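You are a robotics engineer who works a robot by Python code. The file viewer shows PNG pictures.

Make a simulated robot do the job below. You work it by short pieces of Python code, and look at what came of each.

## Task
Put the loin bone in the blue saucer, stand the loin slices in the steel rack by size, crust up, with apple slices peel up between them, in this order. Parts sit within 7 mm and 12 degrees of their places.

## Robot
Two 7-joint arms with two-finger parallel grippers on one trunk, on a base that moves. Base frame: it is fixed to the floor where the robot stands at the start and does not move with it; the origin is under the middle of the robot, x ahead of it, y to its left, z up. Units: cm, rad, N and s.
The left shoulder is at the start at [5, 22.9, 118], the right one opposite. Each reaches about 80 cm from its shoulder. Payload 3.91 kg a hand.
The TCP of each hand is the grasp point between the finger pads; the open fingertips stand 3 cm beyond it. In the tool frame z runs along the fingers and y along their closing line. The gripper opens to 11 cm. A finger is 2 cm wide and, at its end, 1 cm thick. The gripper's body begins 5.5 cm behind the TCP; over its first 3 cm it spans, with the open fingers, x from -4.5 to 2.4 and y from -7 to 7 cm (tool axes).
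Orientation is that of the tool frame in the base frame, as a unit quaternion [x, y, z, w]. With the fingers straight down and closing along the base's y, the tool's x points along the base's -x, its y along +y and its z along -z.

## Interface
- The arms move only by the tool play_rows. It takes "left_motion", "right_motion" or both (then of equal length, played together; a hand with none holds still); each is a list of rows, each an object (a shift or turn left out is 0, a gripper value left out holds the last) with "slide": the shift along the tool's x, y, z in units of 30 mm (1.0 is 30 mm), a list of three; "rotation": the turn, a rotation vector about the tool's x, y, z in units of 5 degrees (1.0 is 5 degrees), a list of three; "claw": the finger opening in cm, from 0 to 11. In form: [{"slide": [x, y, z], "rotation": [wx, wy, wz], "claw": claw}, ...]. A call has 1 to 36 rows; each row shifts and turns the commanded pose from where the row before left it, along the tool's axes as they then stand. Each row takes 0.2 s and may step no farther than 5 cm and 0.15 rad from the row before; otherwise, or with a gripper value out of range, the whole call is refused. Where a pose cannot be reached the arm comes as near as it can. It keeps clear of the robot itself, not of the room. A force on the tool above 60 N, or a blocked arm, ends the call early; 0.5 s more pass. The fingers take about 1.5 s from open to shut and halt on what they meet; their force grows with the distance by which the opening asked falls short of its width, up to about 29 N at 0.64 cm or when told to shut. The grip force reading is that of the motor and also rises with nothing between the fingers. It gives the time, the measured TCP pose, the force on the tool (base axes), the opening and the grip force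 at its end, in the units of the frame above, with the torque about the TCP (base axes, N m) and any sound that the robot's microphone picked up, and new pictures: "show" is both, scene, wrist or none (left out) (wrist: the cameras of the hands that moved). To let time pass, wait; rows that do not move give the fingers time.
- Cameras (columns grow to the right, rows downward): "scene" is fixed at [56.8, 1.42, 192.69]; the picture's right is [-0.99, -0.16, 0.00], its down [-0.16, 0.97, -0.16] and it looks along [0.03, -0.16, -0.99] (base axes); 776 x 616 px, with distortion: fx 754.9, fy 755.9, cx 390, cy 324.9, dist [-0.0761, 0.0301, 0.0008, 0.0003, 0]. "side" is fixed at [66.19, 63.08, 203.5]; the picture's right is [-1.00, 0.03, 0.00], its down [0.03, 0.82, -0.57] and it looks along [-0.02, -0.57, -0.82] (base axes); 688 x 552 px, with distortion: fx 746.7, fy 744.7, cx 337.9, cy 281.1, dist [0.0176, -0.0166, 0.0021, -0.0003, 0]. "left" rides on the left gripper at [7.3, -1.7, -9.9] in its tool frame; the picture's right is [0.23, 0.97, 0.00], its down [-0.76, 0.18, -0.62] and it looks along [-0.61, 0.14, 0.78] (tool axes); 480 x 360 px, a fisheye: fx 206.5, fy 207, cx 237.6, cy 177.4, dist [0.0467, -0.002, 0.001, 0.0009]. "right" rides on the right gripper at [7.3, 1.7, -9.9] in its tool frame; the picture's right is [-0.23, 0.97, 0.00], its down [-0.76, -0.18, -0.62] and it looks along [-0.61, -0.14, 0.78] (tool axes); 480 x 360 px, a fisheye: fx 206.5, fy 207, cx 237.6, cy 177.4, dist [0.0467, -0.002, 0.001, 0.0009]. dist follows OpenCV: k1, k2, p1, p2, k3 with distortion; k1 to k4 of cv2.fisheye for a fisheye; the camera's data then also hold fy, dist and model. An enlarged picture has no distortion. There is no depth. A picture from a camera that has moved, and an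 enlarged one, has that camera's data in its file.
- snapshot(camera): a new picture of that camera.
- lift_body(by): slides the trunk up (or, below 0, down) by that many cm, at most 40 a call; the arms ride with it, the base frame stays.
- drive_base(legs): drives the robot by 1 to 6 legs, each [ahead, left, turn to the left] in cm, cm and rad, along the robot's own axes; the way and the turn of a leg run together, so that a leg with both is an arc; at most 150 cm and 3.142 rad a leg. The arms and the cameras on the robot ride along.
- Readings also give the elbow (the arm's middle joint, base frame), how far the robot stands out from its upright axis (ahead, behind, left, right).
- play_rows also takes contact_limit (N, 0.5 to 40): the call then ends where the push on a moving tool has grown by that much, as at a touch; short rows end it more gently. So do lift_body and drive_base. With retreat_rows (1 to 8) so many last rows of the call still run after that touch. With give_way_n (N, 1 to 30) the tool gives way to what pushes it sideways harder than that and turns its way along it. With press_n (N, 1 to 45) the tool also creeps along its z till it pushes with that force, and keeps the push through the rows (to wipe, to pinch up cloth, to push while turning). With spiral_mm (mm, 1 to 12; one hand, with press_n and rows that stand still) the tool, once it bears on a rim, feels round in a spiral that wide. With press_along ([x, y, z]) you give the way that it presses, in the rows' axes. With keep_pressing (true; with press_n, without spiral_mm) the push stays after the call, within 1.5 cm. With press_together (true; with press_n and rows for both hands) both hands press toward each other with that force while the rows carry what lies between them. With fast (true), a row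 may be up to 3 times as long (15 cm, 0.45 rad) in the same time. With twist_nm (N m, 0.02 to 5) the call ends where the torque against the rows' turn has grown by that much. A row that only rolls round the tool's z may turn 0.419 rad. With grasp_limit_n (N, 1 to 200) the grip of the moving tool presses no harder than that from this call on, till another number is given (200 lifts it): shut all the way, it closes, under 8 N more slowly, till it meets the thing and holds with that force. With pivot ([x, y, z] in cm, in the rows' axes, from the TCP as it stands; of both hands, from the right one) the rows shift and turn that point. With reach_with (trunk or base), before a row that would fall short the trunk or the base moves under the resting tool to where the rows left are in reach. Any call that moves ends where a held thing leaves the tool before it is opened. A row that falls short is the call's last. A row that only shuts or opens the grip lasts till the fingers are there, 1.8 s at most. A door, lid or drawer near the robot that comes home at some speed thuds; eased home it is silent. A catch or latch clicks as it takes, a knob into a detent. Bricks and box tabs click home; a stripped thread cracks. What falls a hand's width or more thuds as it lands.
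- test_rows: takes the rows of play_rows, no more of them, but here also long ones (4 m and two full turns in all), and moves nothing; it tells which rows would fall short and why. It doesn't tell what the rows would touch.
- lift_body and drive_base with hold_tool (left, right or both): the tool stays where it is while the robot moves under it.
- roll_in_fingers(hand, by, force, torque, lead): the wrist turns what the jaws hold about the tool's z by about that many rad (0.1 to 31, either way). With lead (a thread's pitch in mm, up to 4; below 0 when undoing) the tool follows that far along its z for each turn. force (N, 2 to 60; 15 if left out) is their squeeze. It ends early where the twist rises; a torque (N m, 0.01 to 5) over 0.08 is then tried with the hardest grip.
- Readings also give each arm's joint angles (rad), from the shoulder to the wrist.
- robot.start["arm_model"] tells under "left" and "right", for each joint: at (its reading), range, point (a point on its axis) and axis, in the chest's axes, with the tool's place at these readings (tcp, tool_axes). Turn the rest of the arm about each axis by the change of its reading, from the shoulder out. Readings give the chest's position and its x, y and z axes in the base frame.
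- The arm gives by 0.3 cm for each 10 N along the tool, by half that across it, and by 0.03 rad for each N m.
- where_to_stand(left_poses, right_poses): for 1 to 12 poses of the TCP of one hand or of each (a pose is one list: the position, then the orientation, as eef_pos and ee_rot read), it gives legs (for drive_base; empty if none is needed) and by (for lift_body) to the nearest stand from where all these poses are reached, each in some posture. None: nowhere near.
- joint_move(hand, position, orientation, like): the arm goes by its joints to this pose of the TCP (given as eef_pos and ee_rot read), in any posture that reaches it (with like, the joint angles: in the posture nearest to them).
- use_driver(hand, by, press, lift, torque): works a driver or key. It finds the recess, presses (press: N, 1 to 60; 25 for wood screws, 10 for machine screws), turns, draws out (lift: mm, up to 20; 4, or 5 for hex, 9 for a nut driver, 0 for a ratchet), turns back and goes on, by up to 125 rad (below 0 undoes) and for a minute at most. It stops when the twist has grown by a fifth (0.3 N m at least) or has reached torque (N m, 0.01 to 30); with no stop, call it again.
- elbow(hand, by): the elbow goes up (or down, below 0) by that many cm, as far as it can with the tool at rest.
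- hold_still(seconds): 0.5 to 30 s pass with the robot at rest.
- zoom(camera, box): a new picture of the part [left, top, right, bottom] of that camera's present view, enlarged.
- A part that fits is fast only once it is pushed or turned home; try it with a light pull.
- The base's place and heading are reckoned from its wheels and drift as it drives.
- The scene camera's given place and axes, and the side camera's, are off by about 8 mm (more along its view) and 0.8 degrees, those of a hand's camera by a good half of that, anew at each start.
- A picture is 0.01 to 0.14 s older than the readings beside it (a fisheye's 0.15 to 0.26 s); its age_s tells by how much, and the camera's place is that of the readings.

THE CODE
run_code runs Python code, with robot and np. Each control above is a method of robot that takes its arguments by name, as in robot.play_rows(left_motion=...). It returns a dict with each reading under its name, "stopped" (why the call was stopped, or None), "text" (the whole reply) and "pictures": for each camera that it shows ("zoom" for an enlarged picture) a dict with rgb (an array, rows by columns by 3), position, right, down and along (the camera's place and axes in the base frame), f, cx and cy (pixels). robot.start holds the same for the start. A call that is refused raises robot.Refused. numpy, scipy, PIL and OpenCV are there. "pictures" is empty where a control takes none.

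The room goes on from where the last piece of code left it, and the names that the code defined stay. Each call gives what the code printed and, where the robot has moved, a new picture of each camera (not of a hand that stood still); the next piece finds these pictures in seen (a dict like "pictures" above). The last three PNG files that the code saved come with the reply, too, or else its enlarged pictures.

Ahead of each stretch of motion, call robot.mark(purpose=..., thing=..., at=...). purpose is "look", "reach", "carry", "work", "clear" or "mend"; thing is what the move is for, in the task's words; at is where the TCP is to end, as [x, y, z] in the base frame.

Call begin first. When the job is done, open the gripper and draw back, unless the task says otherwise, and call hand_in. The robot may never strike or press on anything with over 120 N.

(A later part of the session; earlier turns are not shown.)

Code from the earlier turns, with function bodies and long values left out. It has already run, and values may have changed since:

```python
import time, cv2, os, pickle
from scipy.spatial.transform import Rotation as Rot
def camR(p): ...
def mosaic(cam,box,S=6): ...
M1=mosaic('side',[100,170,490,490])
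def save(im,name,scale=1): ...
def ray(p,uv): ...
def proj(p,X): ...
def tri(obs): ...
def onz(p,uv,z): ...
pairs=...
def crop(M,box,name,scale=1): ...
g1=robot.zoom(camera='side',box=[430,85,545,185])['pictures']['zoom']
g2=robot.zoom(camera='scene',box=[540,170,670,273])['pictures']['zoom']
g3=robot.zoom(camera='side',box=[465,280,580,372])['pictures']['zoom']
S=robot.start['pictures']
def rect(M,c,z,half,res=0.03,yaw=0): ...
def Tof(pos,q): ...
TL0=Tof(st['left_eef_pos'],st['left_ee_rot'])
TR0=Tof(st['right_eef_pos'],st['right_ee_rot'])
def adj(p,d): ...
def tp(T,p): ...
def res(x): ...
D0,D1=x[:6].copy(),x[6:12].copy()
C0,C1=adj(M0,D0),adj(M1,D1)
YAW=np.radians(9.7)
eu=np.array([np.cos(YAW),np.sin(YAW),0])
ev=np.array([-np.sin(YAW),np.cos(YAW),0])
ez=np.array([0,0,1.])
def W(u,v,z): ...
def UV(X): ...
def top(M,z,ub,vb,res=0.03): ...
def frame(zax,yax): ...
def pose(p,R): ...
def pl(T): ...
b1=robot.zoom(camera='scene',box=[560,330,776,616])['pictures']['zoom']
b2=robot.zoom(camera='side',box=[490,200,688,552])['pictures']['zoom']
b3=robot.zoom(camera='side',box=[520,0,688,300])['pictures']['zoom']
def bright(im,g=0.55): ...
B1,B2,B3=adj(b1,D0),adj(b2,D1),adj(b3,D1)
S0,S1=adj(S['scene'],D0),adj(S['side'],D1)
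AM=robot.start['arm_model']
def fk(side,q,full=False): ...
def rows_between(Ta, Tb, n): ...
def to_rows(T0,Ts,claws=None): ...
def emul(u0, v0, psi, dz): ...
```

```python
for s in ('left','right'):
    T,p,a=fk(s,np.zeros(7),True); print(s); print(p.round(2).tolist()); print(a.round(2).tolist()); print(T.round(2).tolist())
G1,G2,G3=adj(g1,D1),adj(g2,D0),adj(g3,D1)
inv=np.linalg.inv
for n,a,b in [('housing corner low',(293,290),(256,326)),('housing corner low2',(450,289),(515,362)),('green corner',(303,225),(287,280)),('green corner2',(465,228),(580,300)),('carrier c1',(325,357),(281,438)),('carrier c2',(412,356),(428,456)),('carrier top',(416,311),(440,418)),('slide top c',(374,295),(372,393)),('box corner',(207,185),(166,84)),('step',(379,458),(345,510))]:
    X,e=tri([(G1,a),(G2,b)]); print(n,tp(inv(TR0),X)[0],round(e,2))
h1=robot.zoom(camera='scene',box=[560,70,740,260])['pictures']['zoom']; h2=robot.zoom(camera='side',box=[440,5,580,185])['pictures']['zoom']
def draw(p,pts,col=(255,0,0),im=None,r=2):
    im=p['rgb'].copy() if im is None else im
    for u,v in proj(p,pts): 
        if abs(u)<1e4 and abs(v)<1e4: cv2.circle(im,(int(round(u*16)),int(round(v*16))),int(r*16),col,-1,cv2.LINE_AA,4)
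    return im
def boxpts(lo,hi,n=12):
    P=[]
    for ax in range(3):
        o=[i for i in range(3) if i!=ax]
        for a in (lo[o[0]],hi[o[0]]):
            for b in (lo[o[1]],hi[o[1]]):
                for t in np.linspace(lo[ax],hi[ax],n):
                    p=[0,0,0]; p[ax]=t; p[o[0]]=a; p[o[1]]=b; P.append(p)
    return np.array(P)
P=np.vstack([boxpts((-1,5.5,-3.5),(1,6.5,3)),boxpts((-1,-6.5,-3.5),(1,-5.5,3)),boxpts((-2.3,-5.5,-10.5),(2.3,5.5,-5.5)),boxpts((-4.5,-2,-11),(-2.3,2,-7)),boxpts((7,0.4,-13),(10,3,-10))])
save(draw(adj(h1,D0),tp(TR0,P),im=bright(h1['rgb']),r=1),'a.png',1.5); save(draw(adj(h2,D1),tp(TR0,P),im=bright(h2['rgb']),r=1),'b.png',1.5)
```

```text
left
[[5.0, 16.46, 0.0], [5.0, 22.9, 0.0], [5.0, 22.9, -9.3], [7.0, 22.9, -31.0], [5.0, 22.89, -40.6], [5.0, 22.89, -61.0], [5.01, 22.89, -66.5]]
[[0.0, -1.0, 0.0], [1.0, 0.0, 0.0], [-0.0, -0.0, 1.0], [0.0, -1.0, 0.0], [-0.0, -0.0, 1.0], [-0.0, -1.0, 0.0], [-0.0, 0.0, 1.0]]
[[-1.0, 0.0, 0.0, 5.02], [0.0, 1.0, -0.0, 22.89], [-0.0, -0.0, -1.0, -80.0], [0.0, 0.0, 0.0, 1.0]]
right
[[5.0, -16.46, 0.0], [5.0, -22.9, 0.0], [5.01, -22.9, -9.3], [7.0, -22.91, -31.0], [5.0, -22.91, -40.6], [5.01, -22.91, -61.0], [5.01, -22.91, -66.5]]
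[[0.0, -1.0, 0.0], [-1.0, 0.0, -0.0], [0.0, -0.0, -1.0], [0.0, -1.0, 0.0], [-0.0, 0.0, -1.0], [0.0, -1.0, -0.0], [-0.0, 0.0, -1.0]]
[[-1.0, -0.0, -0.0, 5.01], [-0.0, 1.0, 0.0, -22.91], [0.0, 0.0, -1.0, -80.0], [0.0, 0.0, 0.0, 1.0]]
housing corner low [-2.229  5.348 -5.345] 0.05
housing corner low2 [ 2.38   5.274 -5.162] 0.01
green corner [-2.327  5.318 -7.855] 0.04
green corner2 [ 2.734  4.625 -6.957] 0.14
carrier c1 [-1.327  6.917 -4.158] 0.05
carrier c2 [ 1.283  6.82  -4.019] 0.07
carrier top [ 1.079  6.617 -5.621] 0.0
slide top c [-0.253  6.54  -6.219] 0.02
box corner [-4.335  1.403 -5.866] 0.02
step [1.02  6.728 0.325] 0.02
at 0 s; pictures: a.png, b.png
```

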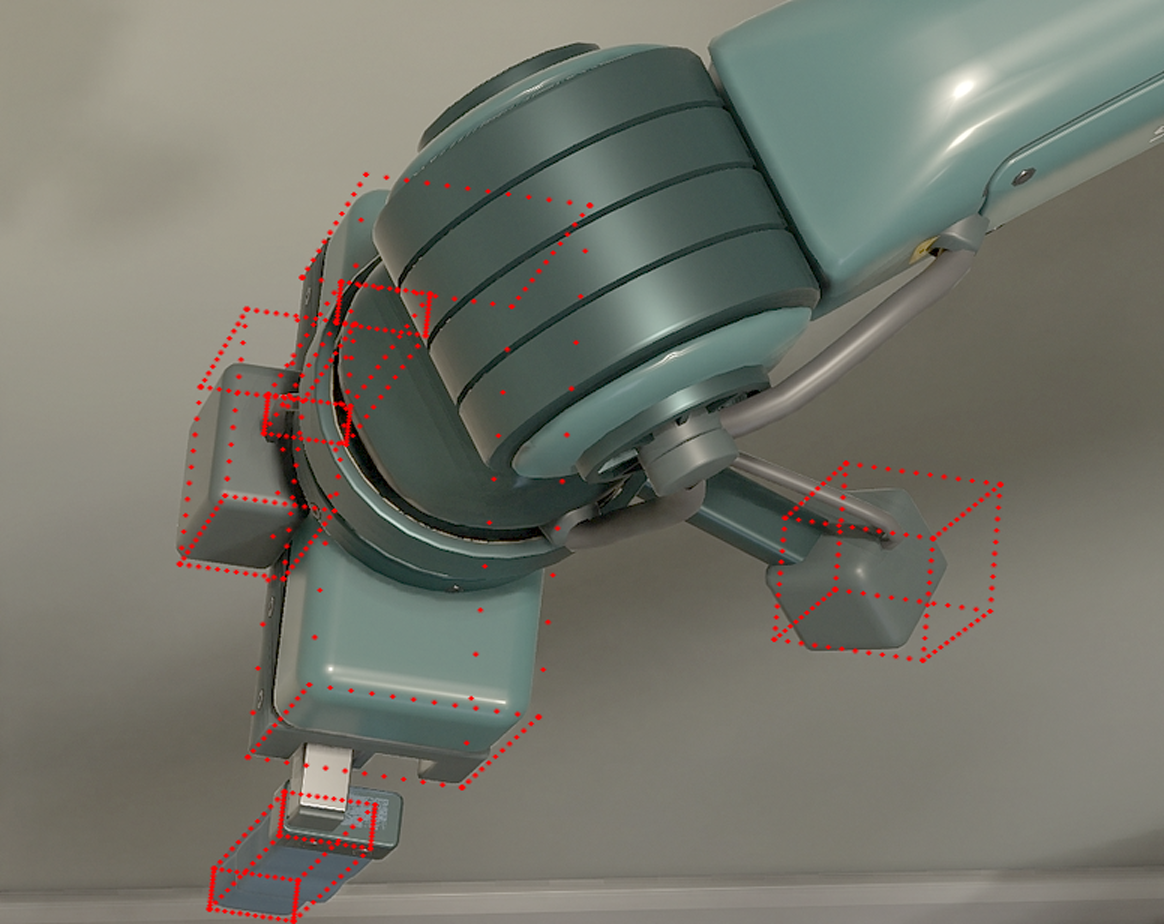

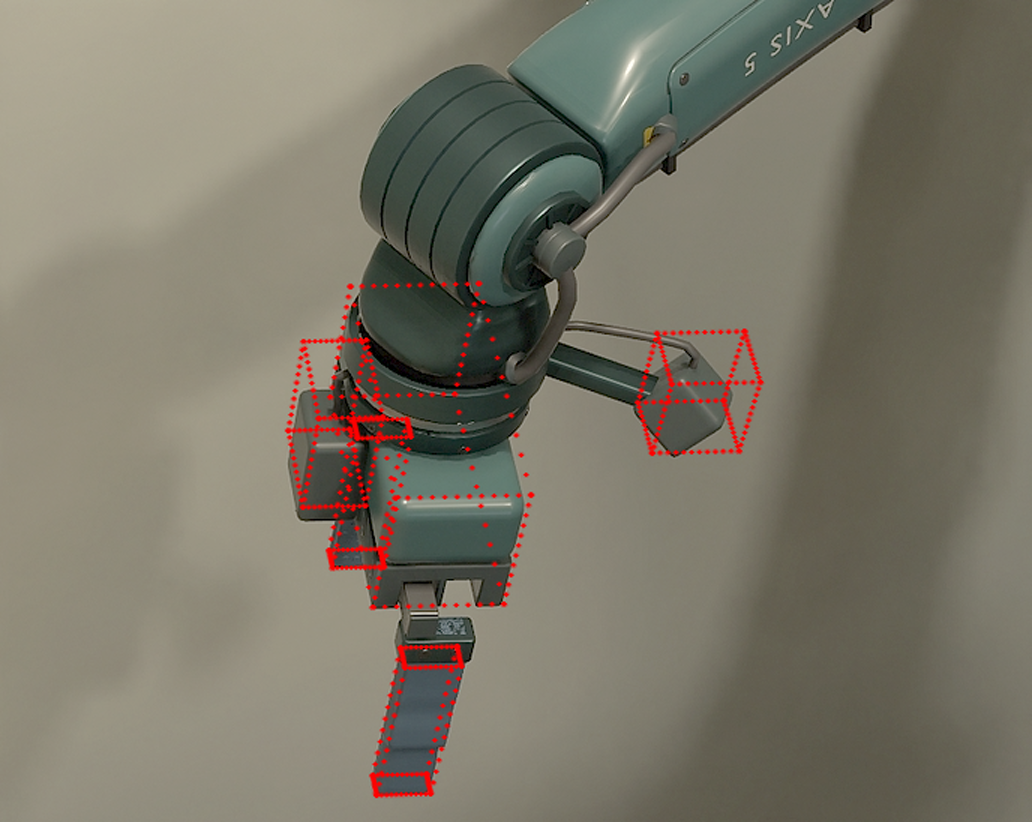

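```python
LO=np.array(AM['left']['range'])[:,0]; HI=np.array(AM['left']['range'])[:,1]
def Rx(a): c,s=np.cos(a),np.sin(a); return np.array([[1,0,0],[0,c,-s],[0,s,c]])
def Ry(a): c,s=np.cos(a),np.sin(a); return np.array([[c,0,s],[0,1,0],[-s,0,c]])
def Rz(a): c,s=np.cos(a),np.sin(a); return np.array([[c,-s,0],[s,c,0],[0,0,1]])
RT0=np.diag([-1.,1,-1]); SG={'left':1,'right':-1}
def fk2(side,q):
    g=SG[side]; S=np.array([5,22.9*g,0]); R3=Ry(-q[0])@Rx(g*q[1])@Rz(g*q[2]); E=S+R3@[2,0,-31]; R4=R3@Ry(-q[3]); Wp=E+R4@[-2,0,-30]
    R7=R4@Rz(g*q[4])@Ry(-q[5])@Rz(g*q[6]); return pose(Wp+R7@[0,0,-19],R7@RT0),S,E,Wp
q4s=np.linspace(0.131,2.6,600); d4s=np.array([np.linalg.norm(np.array([2,0,-31])+Ry(-a)@[-2,0,-30]) for a in q4s])
def ik_all(side,T,n=72):
    """T in chest frame -> arrays q (m,7), elbow (m,3), swivel"""
    g=SG[side]; S=np.array([5,22.9*g,0]); Wp=T[:3,3]-19*T[:3,2]; d=np.linalg.norm(Wp-S)
    if d>d4s[0] or d<d4s[-1]: return None
    q4=np.interp(-d,-d4s,q4s); w=np.array([2,0,-31])+Ry(-q4)@[-2,0,-30]; w/=np.linalg.norm(w); a=(Wp-S)/d
    yl=np.array([0,1.,0]); A=np.c_[w,yl,np.cross(w,yl)]
    dn=np.array([0,0,-1.]); dn-=a*(a@dn); dn/=np.linalg.norm(dn)+1e-9; out=np.cross(a,dn)*g
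    ph=np.linspace(-np.pi,np.pi,n,endpoint=False)
    e=np.cos(ph)[:,None]*dn+np.sin(ph)[:,None]*out   # elbow direction
    el=np.array([2,0,-31.]); el-=w*(w@el); sg=np.sign(el@A[:,2])
    c3=e*sg; c2=np.cross(c3,a); B=np.stack([np.tile(a,(n,1)),c2,c3],2); R3=B@A.T
    E=S+R3@np.array([2,0,-31.]); R7=T[:3,:3]@RT0; Rw=np.transpose(R3@Ry(-q4),(0,2,1))@R7
    b=np.arcsin(np.clip(-R3[:,1,2],-1,1)); a1=np.arctan2(R3[:,0,2],R3[:,2,2]); c=np.arctan2(R3[:,1,0],R3[:,1,1])
    wb=np.arccos(np.clip(Rw[:,2,2],-1,1)); wa=np.arctan2(Rw[:,1,2],Rw[:,0,2]); wc=np.arctan2(Rw[:,2,1],-Rw[:,2,0])
    wr=lambda x:(x+np.pi)%(2*np.pi)-np.pi
    Q=[];EE=[];PH=[]
    for (x1,x2,x3) in ((a1,b,c),(a1+np.pi,np.pi-b,c+np.pi)):
        for (y1,y2,y3) in ((wa,wb,wc),(wa+np.pi,-wb,wc+np.pi)):
            q=wr(np.c_[-x1,g*x2,g*x3,np.full(n,q4),g*y1,-y2,g*y3]); Q.append(q); EE.append(E); PH.append(ph)
    Q=np.vstack(Q);EE=np.vstack(EE);PH=np.concatenate(PH); ok=((Q>LO+0.02)&(Q<HI-0.02)).all(1)
    return (Q[ok],EE[ok],PH[ok],S,Wp) if ok.any() else None
for s in ('left','right'):
    q=np.array(AM[s]['at']); T=fk2(s,q)[0]; print(T[:3,3],AM[s]['tcp']); r=ik_all(s,T,360); i=np.argmin(np.linalg.norm(r[0]-q,axis=1)); print(r[0][i],q,np.degrees(r[2][i]))
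def room(P):
    """signed distance of points (table frame u,v,z) to walls, counter, towel, table"""
    P=np.atleast_2d(P)
    def box(lo,hi):
        d=np.maximum(np.array(lo)-P,P-np.array(hi)); return np.linalg.norm(np.maximum(d,0),axis=1)+np.minimum(d.max(1),0)
    rr=np.hypot(P[:,0]-89.3,P[:,1]-16)-6; hh=P[:,2]-120
    tow=np.hypot(np.maximum(rr,0),np.maximum(hh,0))+np.minimum(np.maximum(rr,hh),0)
    return np.min([P[:,1]+54,100.8-P[:,0],box((37.3,5.6,0),(101,200,91.5)),box((41.7,-54,0),(101,6,84.7)),tow],axis=0)
def chestT(u0,v0,psi,dz): return pose(W(u0,v0,117.92+dz),Rz(YAW+np.radians(psi)))
def armclear(Tc,S,E,Wp):
    E=np.atleast_2d(E); out=np.full(len(E),99.)
    for t,r in ((0.5,5.5),(1,7.0)): out=np.minimum(out,room(UV(tp(Tc,S+(E-S)*t)))-r)
    for t,r in ((0.3,4.8),(0.65,4.3),(1,5.3)): out=np.minimum(out,room(UV(tp(Tc,E+(Wp-E)*t)))-r)
    return out
def selfclear(S,E,Wp):
    E=np.atleast_2d(E); out=np.full(len(E),99.)
    def dd(P): return np.hypot(np.hypot(P[:,0]-0.5,P[:,1])-0,np.maximum(-12-P[:,2],0)*0.6)-15.5
    for t,r in ((0,5.5),(0.3,4.5),(0.65,4),(1,4.5)): out=np.minimum(out,dd(E+(Wp-E)*t)-r)
    return out
def feas(side,T,Tc):
    r=ik_all(side,inv(Tc)@T)
    if r is None: return None
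    Q,E,PH,S,Wp=r; c=armclear(Tc,S,E,Wp); ok=selfclear(S,E,Wp)>0
    if not ok.any(): return None
    return Q[ok],E[ok],PH[ok],c[ok],np.linalg.norm(Wp-S)
# slices: grip centre (u,v), crest direction angle in the table frame (deg, from +u toward +v), width, height, centre above flat
def shape(c,p1,p2,res,w,h,d):
    a=np.array([c[0]-(p1[0]-200)*res,c[1]+(p1[1]-200)*res]); b=np.array([c[0]-(p2[0]-200)*res,c[1]+(p2[1]-200)*res])
    m=(a+b)/2; t=(b-a)/np.linalg.norm(b-a); n=np.array([-t[1],t[0]]); n*=np.sign(n@(np.array(c)-m))
    return dict(c=m+n*d,ang=np.degrees(np.arctan2(n[1],n[0])),w=w,h=h,d=d)
IT={'La':shape((70.84,-43.66),(306,127),(302,275),.03,7.5,6.3,2.8),'Lb':shape((63.68,-41.88),(119,132),(106,252),.03,6,5.4,2.4),'Lc':shape((67.36,-32.59),(69,126),(252,55),.03,10,7.85,3.5),
'Ld':shape((81.7,-26.8),(71,128),(106,310),.03,9,7.25,3.2),'Le':shape((73.72,-16.2),(285,148),(282,260),.03,5.5,5.1,2.27),'Lf':shape((64.14,-16.14),(301,137),(293,274),.03,7,5.95,2.65),
'Lg':shape((81.97,-10.1),(309,112),(315,285),.03,8.5,6.9,3.07),'Lh':shape((73.83,-3.64),(91,120),(93,281),.03,8,6.65,2.95),'Li':shape((64.34,-3.63),(74,113),(85,301),.03,9.5,7.55,3.35),'Lj':shape((83.91,-0.78),(126,286),(259,297),.03,6.5,5.7,2.53),
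'Aa':shape((46.39,-49.39),(284,72),(275,326),.02,5.25,3.5,.87),'Ab':shape((54.55,-44.94),(145,340),(338,184),.02,5.25,3.5,.87),'Ac':shape((46.02,-38.13),(279,70),(281,326),.02,5.25,3.5,.87),'Ad':shape((53.42,-35.6),(254,68),(293,317),.02,5.25,3.5,.87),
'Ae':shape((94.58,-42.63),(154,60),(336,238),.02,5.25,3.5,.87),'Af':shape((92.05,-34.84),(270,70),(287,322),.02,5.25,3.5,.87),'Ag':shape((96.59,-23.53),(55,152),(305,100),.02,5.25,3.5,.87),'Ah':shape((94.23,-10.19),(311,93),(235,337),.02,5.25,3.5,.87),'Ai':shape((94.05,-0.93),(62,136),(316,117),.02,5.25,3.5,.87)}
for k,v in IT.items(): print(k,v['c'],round(v['ang'],1))
```

```text
[40.716  8.93   0.865] [40.72, 8.93, 0.87]
[ 2.002  0.502 -1.473  1.704 -1.145  1.81  -1.867] [ 1.998  0.502 -1.468  1.704 -1.148  1.814 -1.865] 95.0
[ 38.453 -28.804  -3.806] [38.45, -28.81, -3.81]
[-0.259  2.419  0.368  1.964 -0.802  1.28  -2.59 ] [-0.261  2.415  0.372  1.964 -0.806  1.283 -2.587] 131.0
La [ 70.519 -43.706] -1.5
Lb [ 63.919 -41.862] 173.8
Lc [ 67.279 -32.612] 111.2
Ld [ 81.903 -26.834] -169.1
Le [ 73.484 -16.141] -1.5
Lf [ 63.875 -16.129] -3.3
Lg [ 81.678 -10.039] 2.0
Lh [74.12  -3.662] -179.3
Li [64.611 -3.616] -176.7
Lj [83.926 -0.556] -94.7
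Aa [ 45.669 -49.441] -2.0
Ab [ 54.267 -44.377] -51.1
Ac [ 45.29  -38.163] 0.4
Ad [ 52.81  -35.615] 8.9
Ae [ 94.288 -43.028] 45.6
Af [ 91.348 -34.861] 3.9
Ag [ 96.813 -24.158] 101.7
Ah [ 93.601 -10.149] -17.3
Ai [94.205 -1.532] 94.3
at 0 s; pictures: none, as the robot has not moved
```

```python
ZT=84.6; ZB=86.05; TL=1.35; TA=0.8; ZF=84.95; RU=50.53
def lying(k):
    it=IT[k]; z=(ZB+TL/2) if k[0]=='L' else (ZT+TA/2)
    return pose(W(*it['c'],z),Rz(YAW+np.radians(it['ang'])))
def slotv(kind,i): return (-26.87 if kind=='L' else -25.27)+3.196*i
def standing(k,i,nsign,lift=0):
    n=nsign*ev; return pose(W(RU,slotv(k[0],i),ZF+IT[k]['d']+lift),np.c_[ez,np.cross(n,ez),n])
X_,Y_,Z_=np.eye(3)
def corner_grasp(k,z,y,gap,off=np.zeros(3)):
    R=frame(z,y); th=TL if k[0]=='L' else TA
    cs=[R@[sx,0,3] for sx in (-1,1)]; lowc=min(cs,key=lambda c:c[2]); oth=max(cs,key=lambda c:c[2])
    dz=oth[2]-lowc[2]; wgt=max(0,0.5-dz/ (2*0.9))   # blend towards the finger's middle when nearly upright
    ref=lowc*(1-wgt)+oth*wgt
    p=off-np.array([ref[0],ref[1],0])+Z_*(-th/2+gap-lowc[2]); return pose(p,R)
def g_end(k,a,s,gap=0.15):
    a=np.radians(a); return corner_grasp(k,-(Z_*np.cos(a)+X_*np.sin(a)),s*Y_,gap)
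def g_fc(k,b,s,gap=0.12):
    b=np.radians(b); it=IT[k]; return corner_grasp(k,-(Z_*np.cos(b)+Y_*np.sin(b)),s*X_,gap,X_*(it['h']/2-it['d']))
def g_face(k,s,over): it=IT[k]; return pose(X_*(it['h']-it['d']-over+3),frame(-X_,s*Z_))
def g_inpl(k,s,past=0.2): return pose(X_*(3-past),frame(-X_,s*Y_))
def summ(f):
    if f is None: return '   ---   '
    Q,E,PH,c,d=f; ok=c>1; p=np.degrees(PH); p=np.where(p<-90,p+360,p)
    return 'd%.0f c%.0f [%s]/[%.0f..%.0f]'%(d,c.max(),('%.0f..%.0f'%(p[ok].min(),p[ok].max())) if ok.any() else '-',p.min(),p.max())
def poses_list():
    Lp=[]
    for s in (1,-1):
        Lp+=[('right','Ag fc',s,lying('Ag')@g_fc('Ag',55,s)),('right','Ae fc',s,lying('Ae')@g_fc('Ae',38,s)),('right','Af end',s,lying('Af')@g_end('Af',-38,s)),
        ('left','Ah end',s,lying('Ah')@g_end('Ah',-58,s)),('left','Ai fc',s,lying('Ai')@g_fc('Ai',55,s)),('right','Aa fc',s,lying('Aa')@g_fc('Aa',20,s)),
        ('right','Lj end',s,lying('Lj')@g_end('Lj',40,s)),('right','Lg end',s,lying('Lg')@g_end('Lg',-20,s)),('right','La end',s,lying('La')@g_end('La',0,s)),('left','Le end',s,lying('Le')@g_end('Le',-20,s)),
        ('right','Lc end',s,lying('Lc')@g_end('Lc',40,s)),('right','Lb end',s,lying('Lb')@g_end('Lb',45,s)),('right','Li end',s,lying('Li')@g_end('Li',45,s)),
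        ('right','Lb put',s,standing('Lb',1,-1,1)@g_end('Lb',45,s)),('right','Li put',s,standing('Li',8,-1,1)@g_end('Li',45,s)),('right','Lc put',s,standing('Lc',9,-1,1)@g_end('Lc',40,s)),
        ('left','A2 put',s,standing('Af',2,-1,3)@g_face('Af',s,0.7)),('left','A3 put',s,standing('Aa',3,-1,2)@g_inpl('Aa',s)),('left','A8 put',s,standing('Aa',8,-1,2)@g_inpl('Aa',s)),
        ('right','L0 put',s,standing('Le',0,-1,0)@g_face('Le',s,1.5)),('right','A1 put',s,standing('Aa',1,-1,2)@g_inpl('Aa',s))]
    return sorted(Lp,key=lambda a:a[1])
stands=[(17,0,0,0),(22,0,0,5),(22,-3,0,5),(26,-2,0,10),(26,-5,0,10)]
print(stands)
for side,n,s,T in poses_list():
    print('%5s %7s %2d'%(side,n,s),' | '.join('%-30s'%summ(feas(side,T,chestT(*st_))) for st_ in stands))
```

```text
[(17, 0, 0, 0), (22, 0, 0, 5), (22, -3, 0, 5), (26, -2, 0, 10), (26, -5, 0, 10)]
right  A1 put  1 d30 c6 [55..135]/[55..135]     | d27 c6 [45..135]/[45..135]     | d27 c3 [45..125]/[45..125]     | d27 c10 [25..120]/[25..120]    | d27 c6 [25..120]/[25..120]    
right  A1 put -1 d30 c6 [55..135]/[55..135]     | d27 c6 [45..135]/[45..135]     | d27 c3 [45..125]/[45..125]     | d27 c10 [25..120]/[25..120]    | d27 c6 [25..120]/[25..120]    
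 left  A2 put  1 d51 c23 [50..110]/[50..110]    | d49 c22 [40..100]/[40..100]    | d46 c23 [40..120]/[40..120]    | d47 c19 [20..100]/[20..100]    | d44 c20 [30..115]/[30..115]   
 left  A2 put -1 d51 c23 [50..110]/[50..110]    | d49 c22 [40..100]/[40..100]    | d46 c23 [40..120]/[40..120]    | d47 c19 [20..100]/[20..100]    | d44 c20 [30..115]/[30..115]   
 left  A3 put  1 d49 c20 [40..130]/[40..130]    | d47 c20 [30..115]/[25..115]    | d45 c20 [35..130]/[35..130]    | d45 c18 [15..110]/[15..110]    | d43 c20 [20..120]/[15..120]   
 left  A3 put -1 d49 c20 [40..130]/[40..130]    | d47 c20 [30..115]/[25..115]    | d45 c20 [35..130]/[35..130]    | d45 c18 [15..110]/[15..110]    | d43 c20 [20..120]/[15..120]   
 left  A8 put  1 d37 c14 [55..160]/[55..160]    | d35 c14 [45..160]/[45..160]    | d33 c14 [50..155]/[45..155]    | d34 c14 [30..145]/[30..145]    | d32 c14 [30..140]/[30..140]   
 left  A8 put -1 d37 c14 [55..160]/[55..160]    | d35 c14 [45..160]/[45..160]    | d33 c14 [50..155]/[45..155]    | d34 c14 [30..145]/[30..145]    | d32 c14 [30..140]/[30..140]   
right   Aa fc  1 d34 c6 [-90..265]/[-90..265]   | d33 c6 [-90..265]/[-90..265]   | d31 c6 [-30..260]/[-30..260]   | d33 c6 [-90..265]/[-90..265]   | d31 c6 [5..260]/[5..260]      
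right   Aa fc -1 d34 c6 [-90..265]/[-90..265]   | d33 c6 [-90..265]/[-90..265]   | d31 c6 [-30..260]/[-30..260]   | d33 c6 [-90..265]/[-90..265]   | d31 c6 [5..260]/[5..260]      
right   Ae fc  1    ---                         |    ---                         |    ---                         | d61 c10 [-90..265]/[-90..265]  | d61 c10 [-90..265]/[-90..265] 
right   Ae fc -1    ---                         |    ---                         |    ---                         | d61 c10 [-90..265]/[-90..265]  | d61 c10 [-90..265]/[-90..265] 
right  Af end  1 d60 c13 [-90..265]/[-90..265]  | d57 c13 [-90..265]/[-90..265]  | d56 c13 [-90..265]/[-90..265]  | d55 c13 [-90..265]/[-90..265]  | d54 c13 [-80..265]/[-80..265] 
right  Af end -1 d60 c13 [-90..265]/[-90..265]  | d57 c13 [-90..265]/[-90..265]  | d56 c13 [-90..265]/[-90..265]  | d55 c13 [-90..265]/[-90..265]  | d54 c13 [-80..265]/[-80..265] 
right   Ag fc  1 d61 c8 [-90..265]/[-90..265]   | d58 c8 [-90..265]/[-90..265]   | d58 c8 [-90..265]/[-90..265]   | d57 c8 [-70..255]/[-70..255]   | d57 c8 [-55..235]/[-55..235]  
right   Ag fc -1 d61 c8 [-90..265]/[-90..265]   | d58 c8 [-90..265]/[-90..265]   | d58 c8 [-90..265]/[-90..265]   | d57 c8 [-70..255]/[-70..255]   | d57 c8 [-55..235]/[-55..235]  
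 left  Ah end  1    ---                         |    ---                         | d61 c7 [0..135]/[0..135]       | d60 c7 [0..130]/[0..130]       | d59 c7 [-15..135]/[-15..135]  
 left  Ah end -1    ---                         |    ---                         | d61 c7 [0..135]/[0..135]       | d60 c7 [0..130]/[0..130]       | d59 c7 [-15..135]/[-15..135]  
 left   Ai fc  1    ---                         | d61 c5 [5..135]/[5..135]       | d60 c5 [-10..135]/[-10..135]   | d59 c5 [-15..135]/[-15..135]   | d58 c5 [-20..135]/[-20..135]  
 left   Ai fc -1    ---                         | d61 c5 [5..135]/[5..135]       | d60 c5 [-10..135]/[-10..135]   | d59 c5 [-15..135]/[-15..135]   | d58 c5 [-20..135]/[-20..135]  
right  L0 put  1 d30 c6 [130..145]/[60..145]    | d27 c7 [50..150]/[50..150]     | d27 c3 [140..140]/[50..140]    | d26 c9 [30..50]/[30..115]      | d26 c5 [30..40]/[30..120]     
right  L0 put -1 d30 c6 [130..145]/[60..145]    | d27 c7 [50..150]/[50..150]     | d27 c3 [140..140]/[50..140]    | d26 c9 [30..50]/[30..115]      | d26 c5 [30..40]/[30..120]     
right  La end  1 d53 c5 [-90..265]/[-90..265]   | d50 c5 [-90..265]/[-90..265]   | d48 c5 [-90..265]/[-90..265]   | d47 c5 [-90..265]/[-90..265]   | d46 c5 [-60..260]/[-60..260]  
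right  La end -1 d55 c5 [-90..265]/[-90..265]   | d51 c5 [-90..265]/[-90..265]   | d50 c5 [-90..265]/[-90..265]   | d49 c5 [-90..265]/[-90..265]   | d48 c5 [-90..265]/[-90..265]  
right  Lb end  1 d36 c8 [-45..255]/[-45..255]   | d35 c8 [-35..265]/[-35..265]   | d33 c8 [-15..250]/[-15..250]   | d35 c8 [0..265]/[0..265]       | d34 c8 [0..250]/[0..250]      
right  Lb end -1 d36 c8 [-45..255]/[-45..255]   | d35 c8 [-35..265]/[-35..265]   | d33 c8 [-15..250]/[-15..250]   | d35 c8 [0..265]/[0..265]       | d34 c8 [0..250]/[0..250]      
right  Lb put  1 d36 c9 [30..250]/[30..250]     | d35 c9 [25..255]/[25..255]     | d34 c9 [20..245]/[20..245]     | d35 c9 [20..255]/[20..255]     | d34 c9 [15..245]/[15..245]    
right  Lb put -1 d36 c9 [30..250]/[30..250]     | d35 c9 [25..255]/[25..255]     | d34 c9 [20..245]/[20..245]     | d35 c9 [20..255]/[20..255]     | d34 c9 [15..245]/[15..245]    
right  Lc end  1 d43 c11 [-25..135]/[-25..135]  | d40 c9 [-20..130]/[-20..130]   | d41 c9 [-15..135]/[-15..135]   | d40 c9 [-10..130]/[-10..130]   | d40 c8 [-10..130]/[-10..130]  
right  Lc end -1 d43 c11 [-25..135]/[-25..135]  | d40 c9 [-20..130]/[-20..130]   | d41 c9 [-15..135]/[-15..135]   | d40 c9 [-10..130]/[-10..130]   | d40 c8 [-10..130]/[-10..130]  
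right  Lc put  1 d33 c11 [-10..130]/[-10..130]  | d32 c11 [-10..125]/[-10..125]  | d33 c13 [-10..130]/[-10..130]  | d33 c12 [-15..120]/[-15..120]  | d34 c13 [-15..125]/[-15..125] 
right  Lc put -1 d33 c11 [-10..130]/[-10..130]  | d32 c11 [-10..125]/[-10..125]  | d33 c13 [-10..130]/[-10..130]  | d33 c12 [-15..120]/[-15..120]  | d34 c13 [-15..125]/[-15..125] 
 left  Le end  1    ---                         | d58 c17 [50..100]/[50..100]    | d56 c17 [20..130]/[20..130]    | d55 c17 [20..120]/[20..120]    | d53 c17 [5..135]/[5..135]     
 left  Le end -1    ---                         | d58 c17 [50..100]/[50..100]    | d56 c17 [20..130]/[20..130]    | d55 c17 [20..120]/[20..120]    | d53 c17 [5..135]/[5..135]     
right  Lg end  1 d55 c17 [-20..145]/[-20..145]  | d52 c17 [-20..140]/[-20..140]  | d53 c17 [-15..140]/[-15..140]  | d51 c17 [-20..140]/[-20..140]  | d52 c17 [-15..140]/[-15..140] 
right  Lg end -1 d55 c17 [-20..145]/[-20..145]  | d52 c17 [-20..140]/[-20..140]  | d53 c17 [-15..140]/[-15..140]  | d51 c17 [-20..140]/[-20..140]  | d52 c17 [-15..140]/[-15..140] 
right  Li end  1 d37 c10 [-5..145]/[-5..145]    | d36 c10 [-10..135]/[-10..135]  | d37 c10 [-5..140]/[-5..140]    | d38 c10 [-10..130]/[-10..130]  | d39 c10 [-5..130]/[-5..130]   
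right  Li end -1 d37 c10 [-5..145]/[-5..145]    | d36 c10 [-10..135]/[-10..135]  | d37 c10 [-5..140]/[-5..140]    | d38 c10 [-10..130]/[-10..130]  | d39 c10 [-5..130]/[-5..130]   
right  Li put  1 d32 c9 [-5..130]/[-5..130]     | d31 c11 [-10..125]/[-10..125]  | d31 c11 [-10..130]/[-10..130]  | d32 c13 [-15..120]/[-15..120]  | d33 c13 [-15..125]/[-15..125] 
right  Li put -1 d32 c9 [-5..130]/[-5..130]     | d31 c11 [-10..125]/[-10..125]  | d31 c11 [-10..130]/[-10..130]  | d32 c13 [-15..120]/[-15..120]  | d33 c13 [-15..125]/[-15..125] 
right  Lj end  1    ---                         | d60 c13 [-60..230]/[-60..230]  | d60 c13 [-55..225]/[-55..225]  | d58 c13 [-35..140]/[-35..140]  | d59 c13 [-30..140]/[-30..140] 
right  Lj end -1    ---                         | d60 c13 [-60..230]/[-60..230]  | d60 c13 [-55..225]/[-55..225]  | d58 c13 [-35..140]/[-35..140]  | d59 c13 [-30..140]/[-30..140]
at 0 s; pictures: none, as the robot has not moved
```

```python
im,us,vs=top(C0,86.7,(77,90),(-23,-13),0.02); im2,_,_=top(C1,86.7,(77,90),(-23,-13),0.02)
save(np.hstack([im,im2]),'a.png')
ims=[]
for z in (87.5,88.3):
    a,_,_=top(C0,z,(76,92),(-49,-33),0.03); b,_,_=top(C1,z,(76,92),(-49,-33),0.03); ims.append(np.hstack([a,b]))
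save(np.vstack(ims),'b.png')
crop(M1,[1480,420,1880,640],'c.png',3)
```

```text
at 0 s; pictures: a.png, b.png, c.png
```

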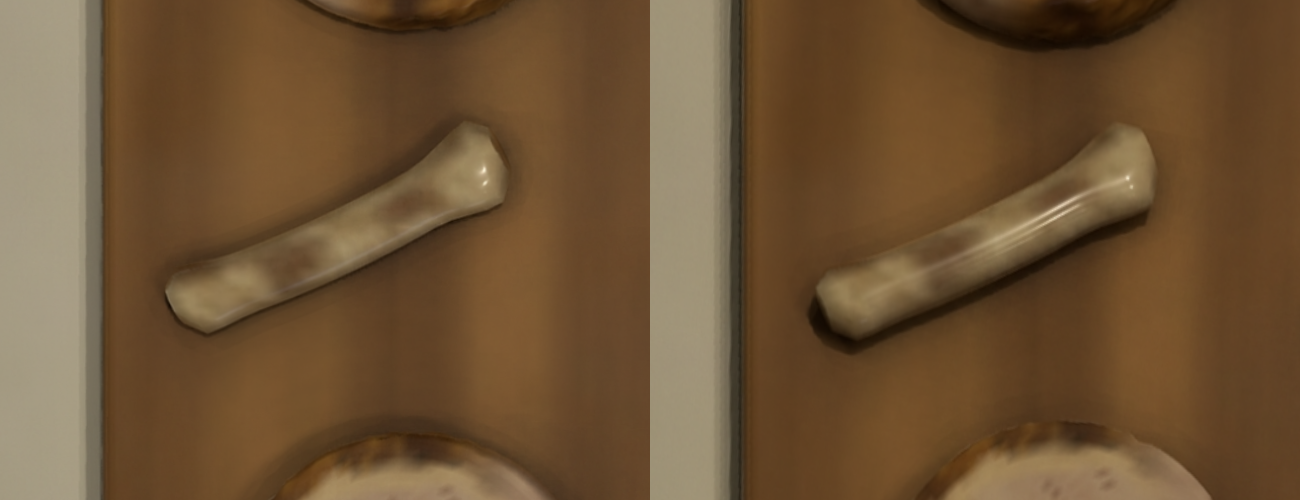

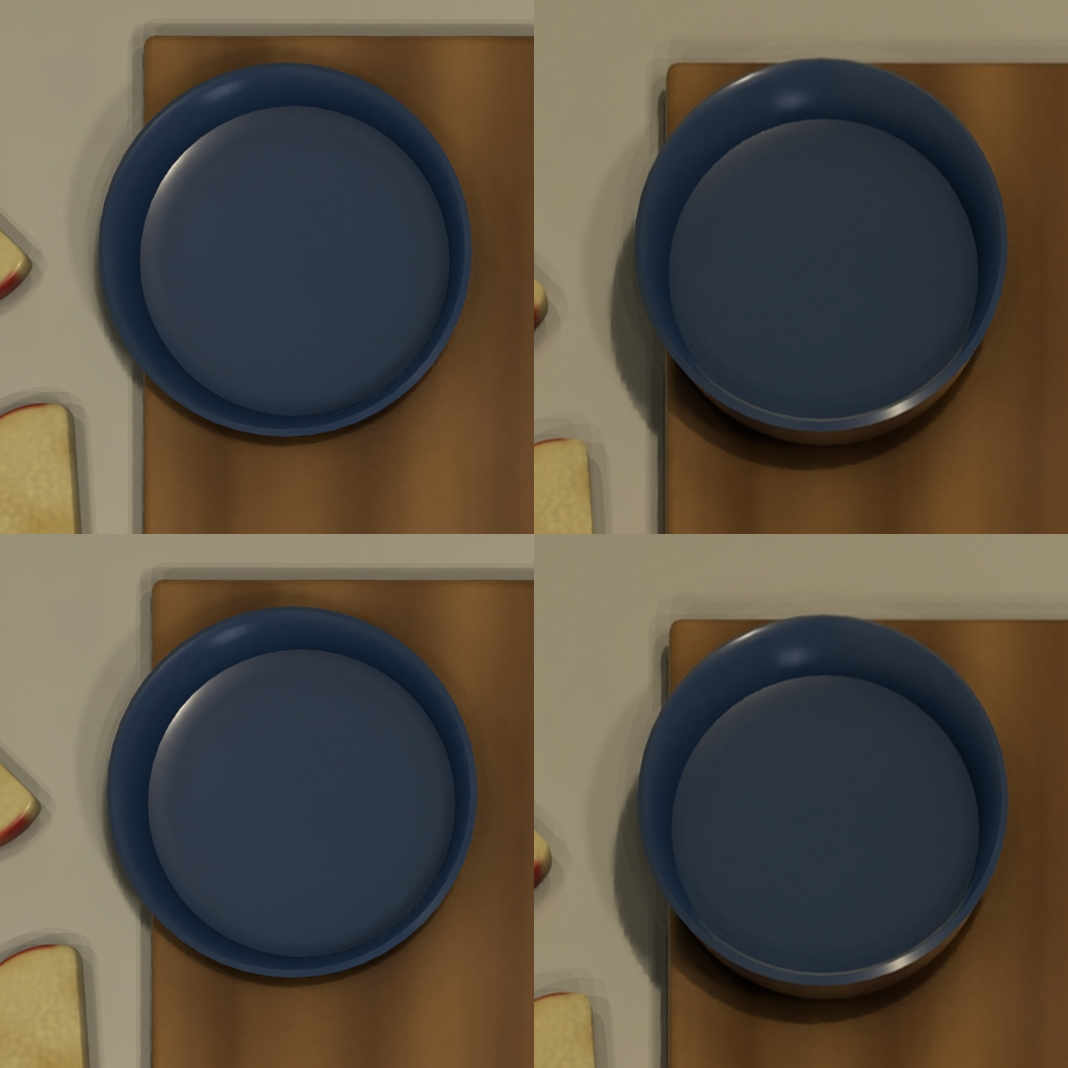

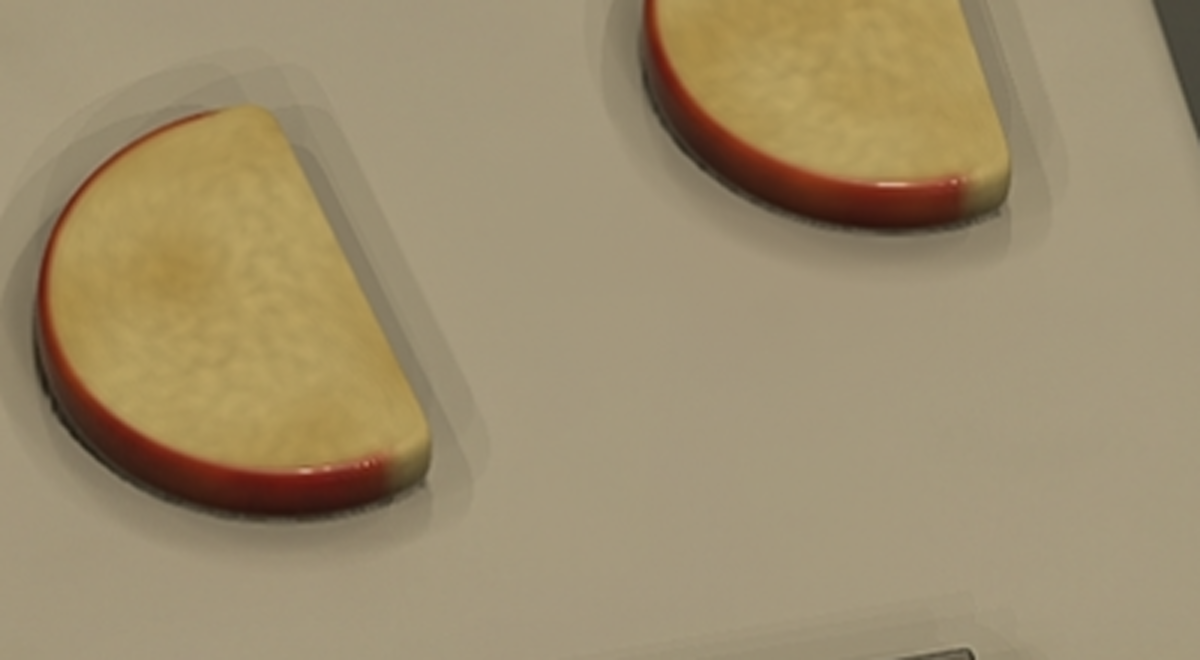

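```python
LOG=[]
ST={}
def upd(r,tag=''):
    for k,v in r.items():
        if k not in('pictures','text'): ST[k]=v
    ST['T']={s:Tof(ST[s+'_eef_pos'],ST[s+'_ee_rot']) for s in('left','right')}
    LOG.append((tag,{k:v for k,v in ST.items() if k!='arm_model'})); return r
upd(robot.start,'start')
robot.mark(purpose='reach',thing='loin bone',at=[float(a) for a in W(81.5,-19,97)])
r=upd(robot.lift_body(by=10),'lift'); print(r['text'])
b1=robot.zoom(camera='scene',box=[560,330,776,616])['pictures']['zoom']
b2=robot.zoom(camera='side',box=[490,200,688,552])['pictures']['zoom']
save(bright(b1['rgb']),'a.png',1.5); save(bright(b2['rgb']),'b.png',1.5)
```

```text
t: 1.8
left_eef_pos: [40.74, 8.94, 128.77]
left_ee_rot: [-0.001, 1.0, 0.0, -0.001]
left_contact_force: [0.2, 0.5, -0.8]
left_torque: [0.02, -0.01, -0.04]
left_width: 11.0
left_finger_force: 0.0
left_joint angles: [1.997, 0.503, -1.468, 1.705, -1.148, 1.813, -1.864]
left_elbow: [30.48, 36.29, 139.45]
right_eef_pos: [38.42, -28.92, 124.17]
right_ee_rot: [0.0, 1.0, 0.001, 0.0]
right_contact_force: [0.0, 0.4, -0.9]
right_torque: [-0.02, -0.01, 0.0]
right_width: 11.02
right_finger_force: 0.1
right_joint angles: [-0.264, 2.414, 0.37, 1.965, -0.806, 1.281, -2.587]
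right_elbow: [12.77, -43.09, 150.41]
trunk travel left (down, up): [-50.0, 0.3]
robot x, y, heading: [0.21, 0.15, 0.003]
stands out: [45.2, 29.5, 42.1, 50.3]
chest position: [0.06, -0.09, 128.01]
chest axes: [[1.0, 0.0, -0.0002], [0.0, 1.0, 0.0], [0.0002, 0.0, 1.0]]
at 2 s; pictures: scene, right, left, side, a.png, b.png
```

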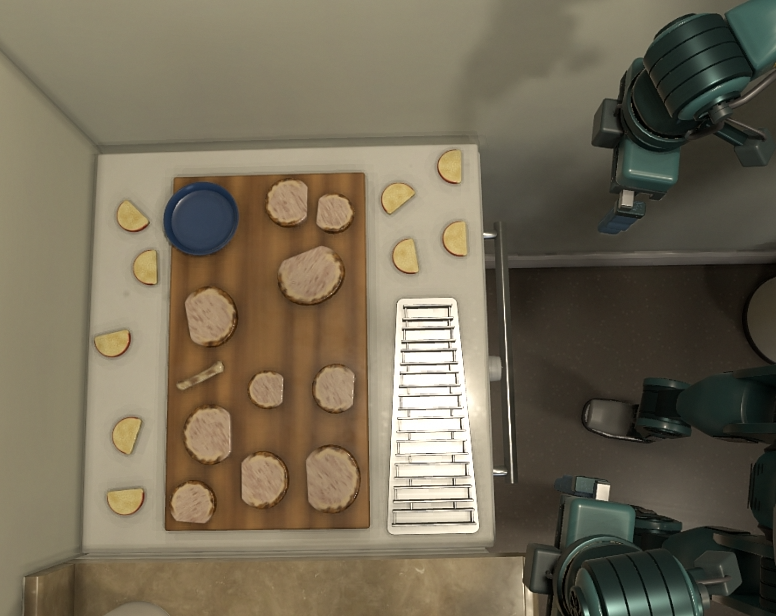

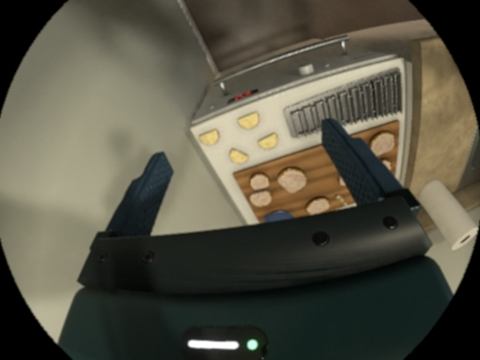

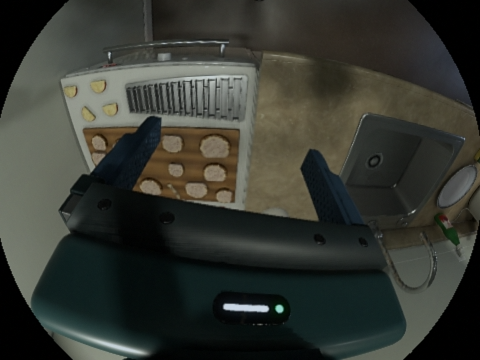

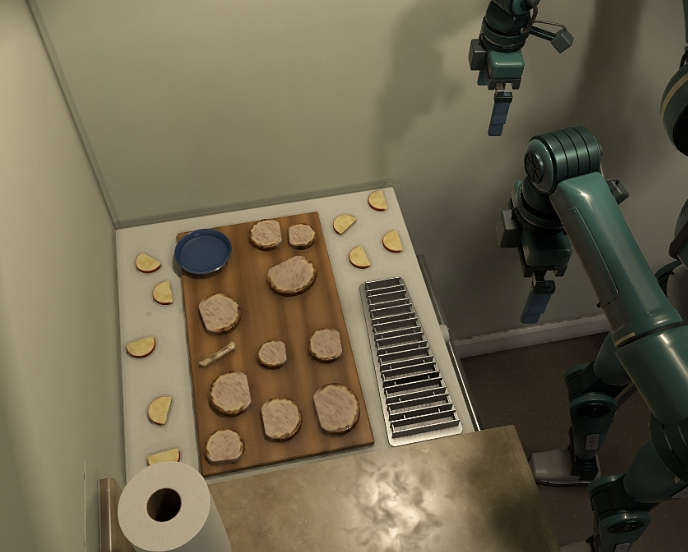

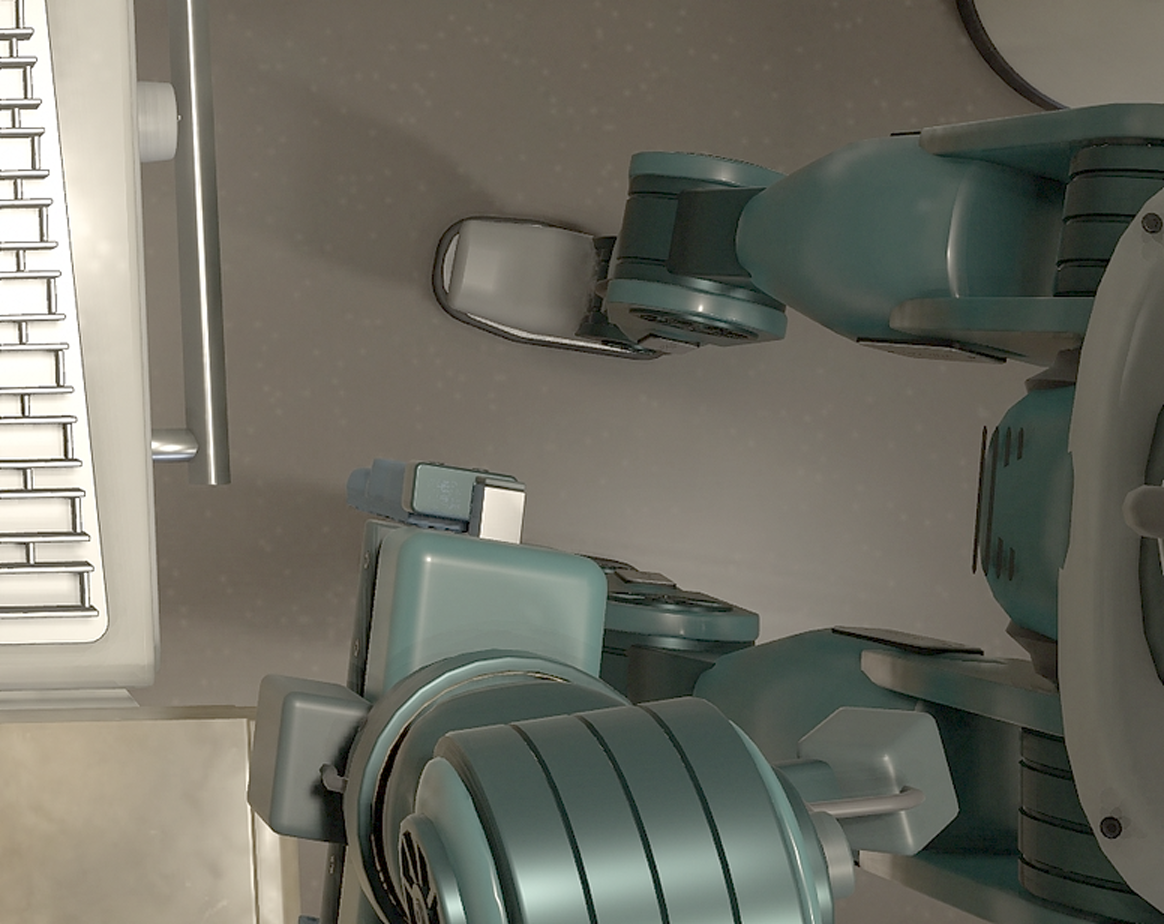

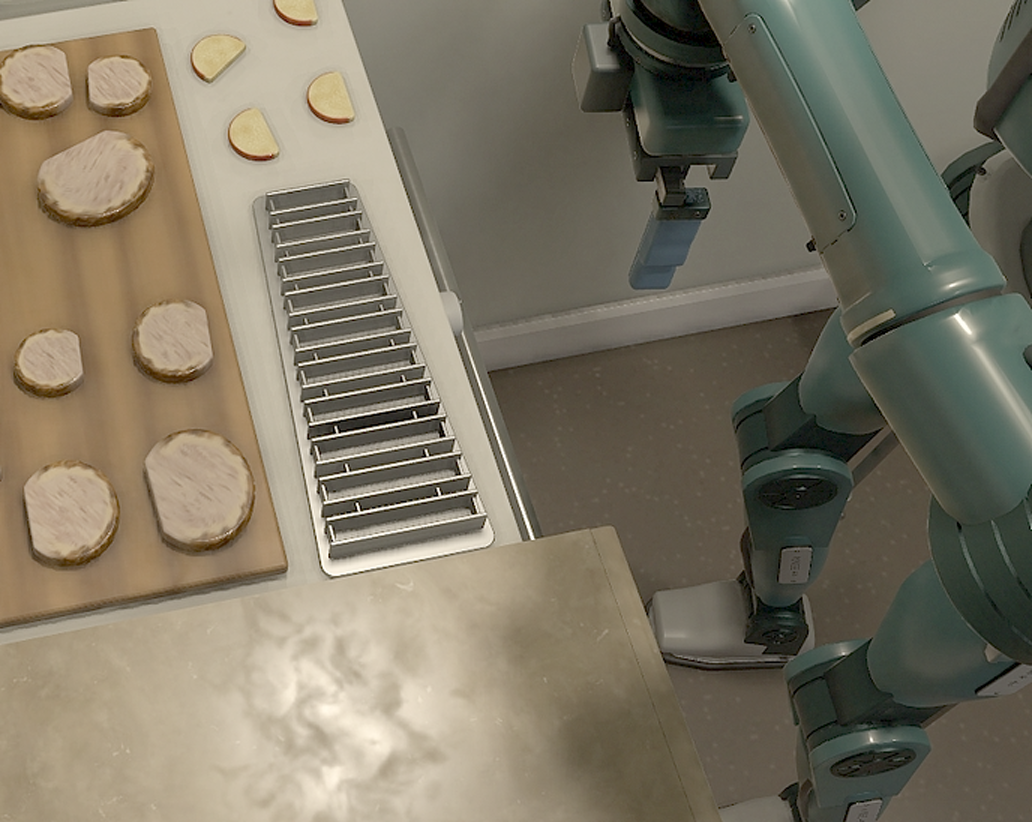

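```python
B1,B2=adj(b1,D0),adj(b2,D1)
for n,a,b in [('knee hub',(695,325),(798,492)),('knee front',(607,295),(741,480)),('counter corner',(296,720),(610,528))]:
    X,e=tri([(B1,np.array(a)/1.5),(B2,np.array(b)/1.5)]); print(n,X,UV(X),round(e,2))
for n,a in [('thigh low',(737,240)),('thigh ridge',(950,235)),('plate tip',(890,318)),('hip drum',(1060,240)),('pelvis',(975,500)),('belly',(1062,560)),('left hip drum',(1020,800))]:
    print(n,[onz(B1,np.array(a)/1.5,z)[0].round(1).tolist() for z in (60,70,80,90,100,110)])
SR=seen
save(np.hstack([cv2.resize(bright(SR['left']['rgb'][:180]),None,fx=2,fy=2,interpolation=cv2.INTER_CUBIC),cv2.resize(bright(SR['right']['rgb'][:180]),None,fx=2,fy=2,interpolation=cv2.INTER_CUBIC)]),'w.png')
PICS=[('start',robot.start['pictures'],LOG[0][1]),('lift',dict(seen),LOG[-1][1])]
```

```text
knee hub [ 5.769 -8.475 48.777] [ 4.259 -9.326 48.777] 0.07
knee front [11.467 -9.389 49.904] [  9.722 -11.187  49.904] 0.01
counter corner [35.467 13.113 90.485] [37.169  6.95  90.485] 0.25
thigh low [[7.7, -12.7, 60.0], [11.4, -11.7, 70.0], [15.0, -10.6, 80.0], [18.6, -9.6, 90.0], [22.2, -8.5, 100.0], [25.9, -7.5, 110.0]]
thigh ridge [[-4.0, -14.8, 60.0], [0.5, -13.6, 70.0], [5.0, -12.4, 80.0], [9.5, -11.2, 90.0], [14.0, -10.0, 100.0], [18.5, -8.7, 110.0]]
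plate tip [[-1.0, -9.7, 60.0], [3.2, -8.9, 70.0], [7.5, -8.0, 80.0], [11.8, -7.2, 90.0], [16.1, -6.4, 100.0], [20.4, -5.6, 110.0]]
hip drum [[-10.1, -15.4, 60.0], [-5.1, -14.2, 70.0], [-0.1, -12.9, 80.0], [4.8, -11.6, 90.0], [9.8, -10.4, 100.0], [14.7, -9.1, 110.0]]
pelvis [[-6.4, -0.5, 60.0], [-1.7, -0.4, 70.0], [2.9, -0.2, 80.0], [7.6, -0.1, 90.0], [12.3, 0.0, 100.0], [17.0, 0.2, 110.0]]
belly [[-11.3, 2.0, 60.0], [-6.3, 2.0, 70.0], [-1.2, 1.9, 80.0], [3.8, 1.9, 90.0], [8.9, 1.8, 100.0], [13.9, 1.8, 110.0]]
left hip drum [[-10.0, 14.9, 60.0], [-5.0, 13.9, 70.0], [-0.1, 12.9, 80.0], [4.9, 11.9, 90.0], [9.8, 10.9, 100.0], [14.8, 9.9, 110.0]]
at 2 s; pictures: w.png
```

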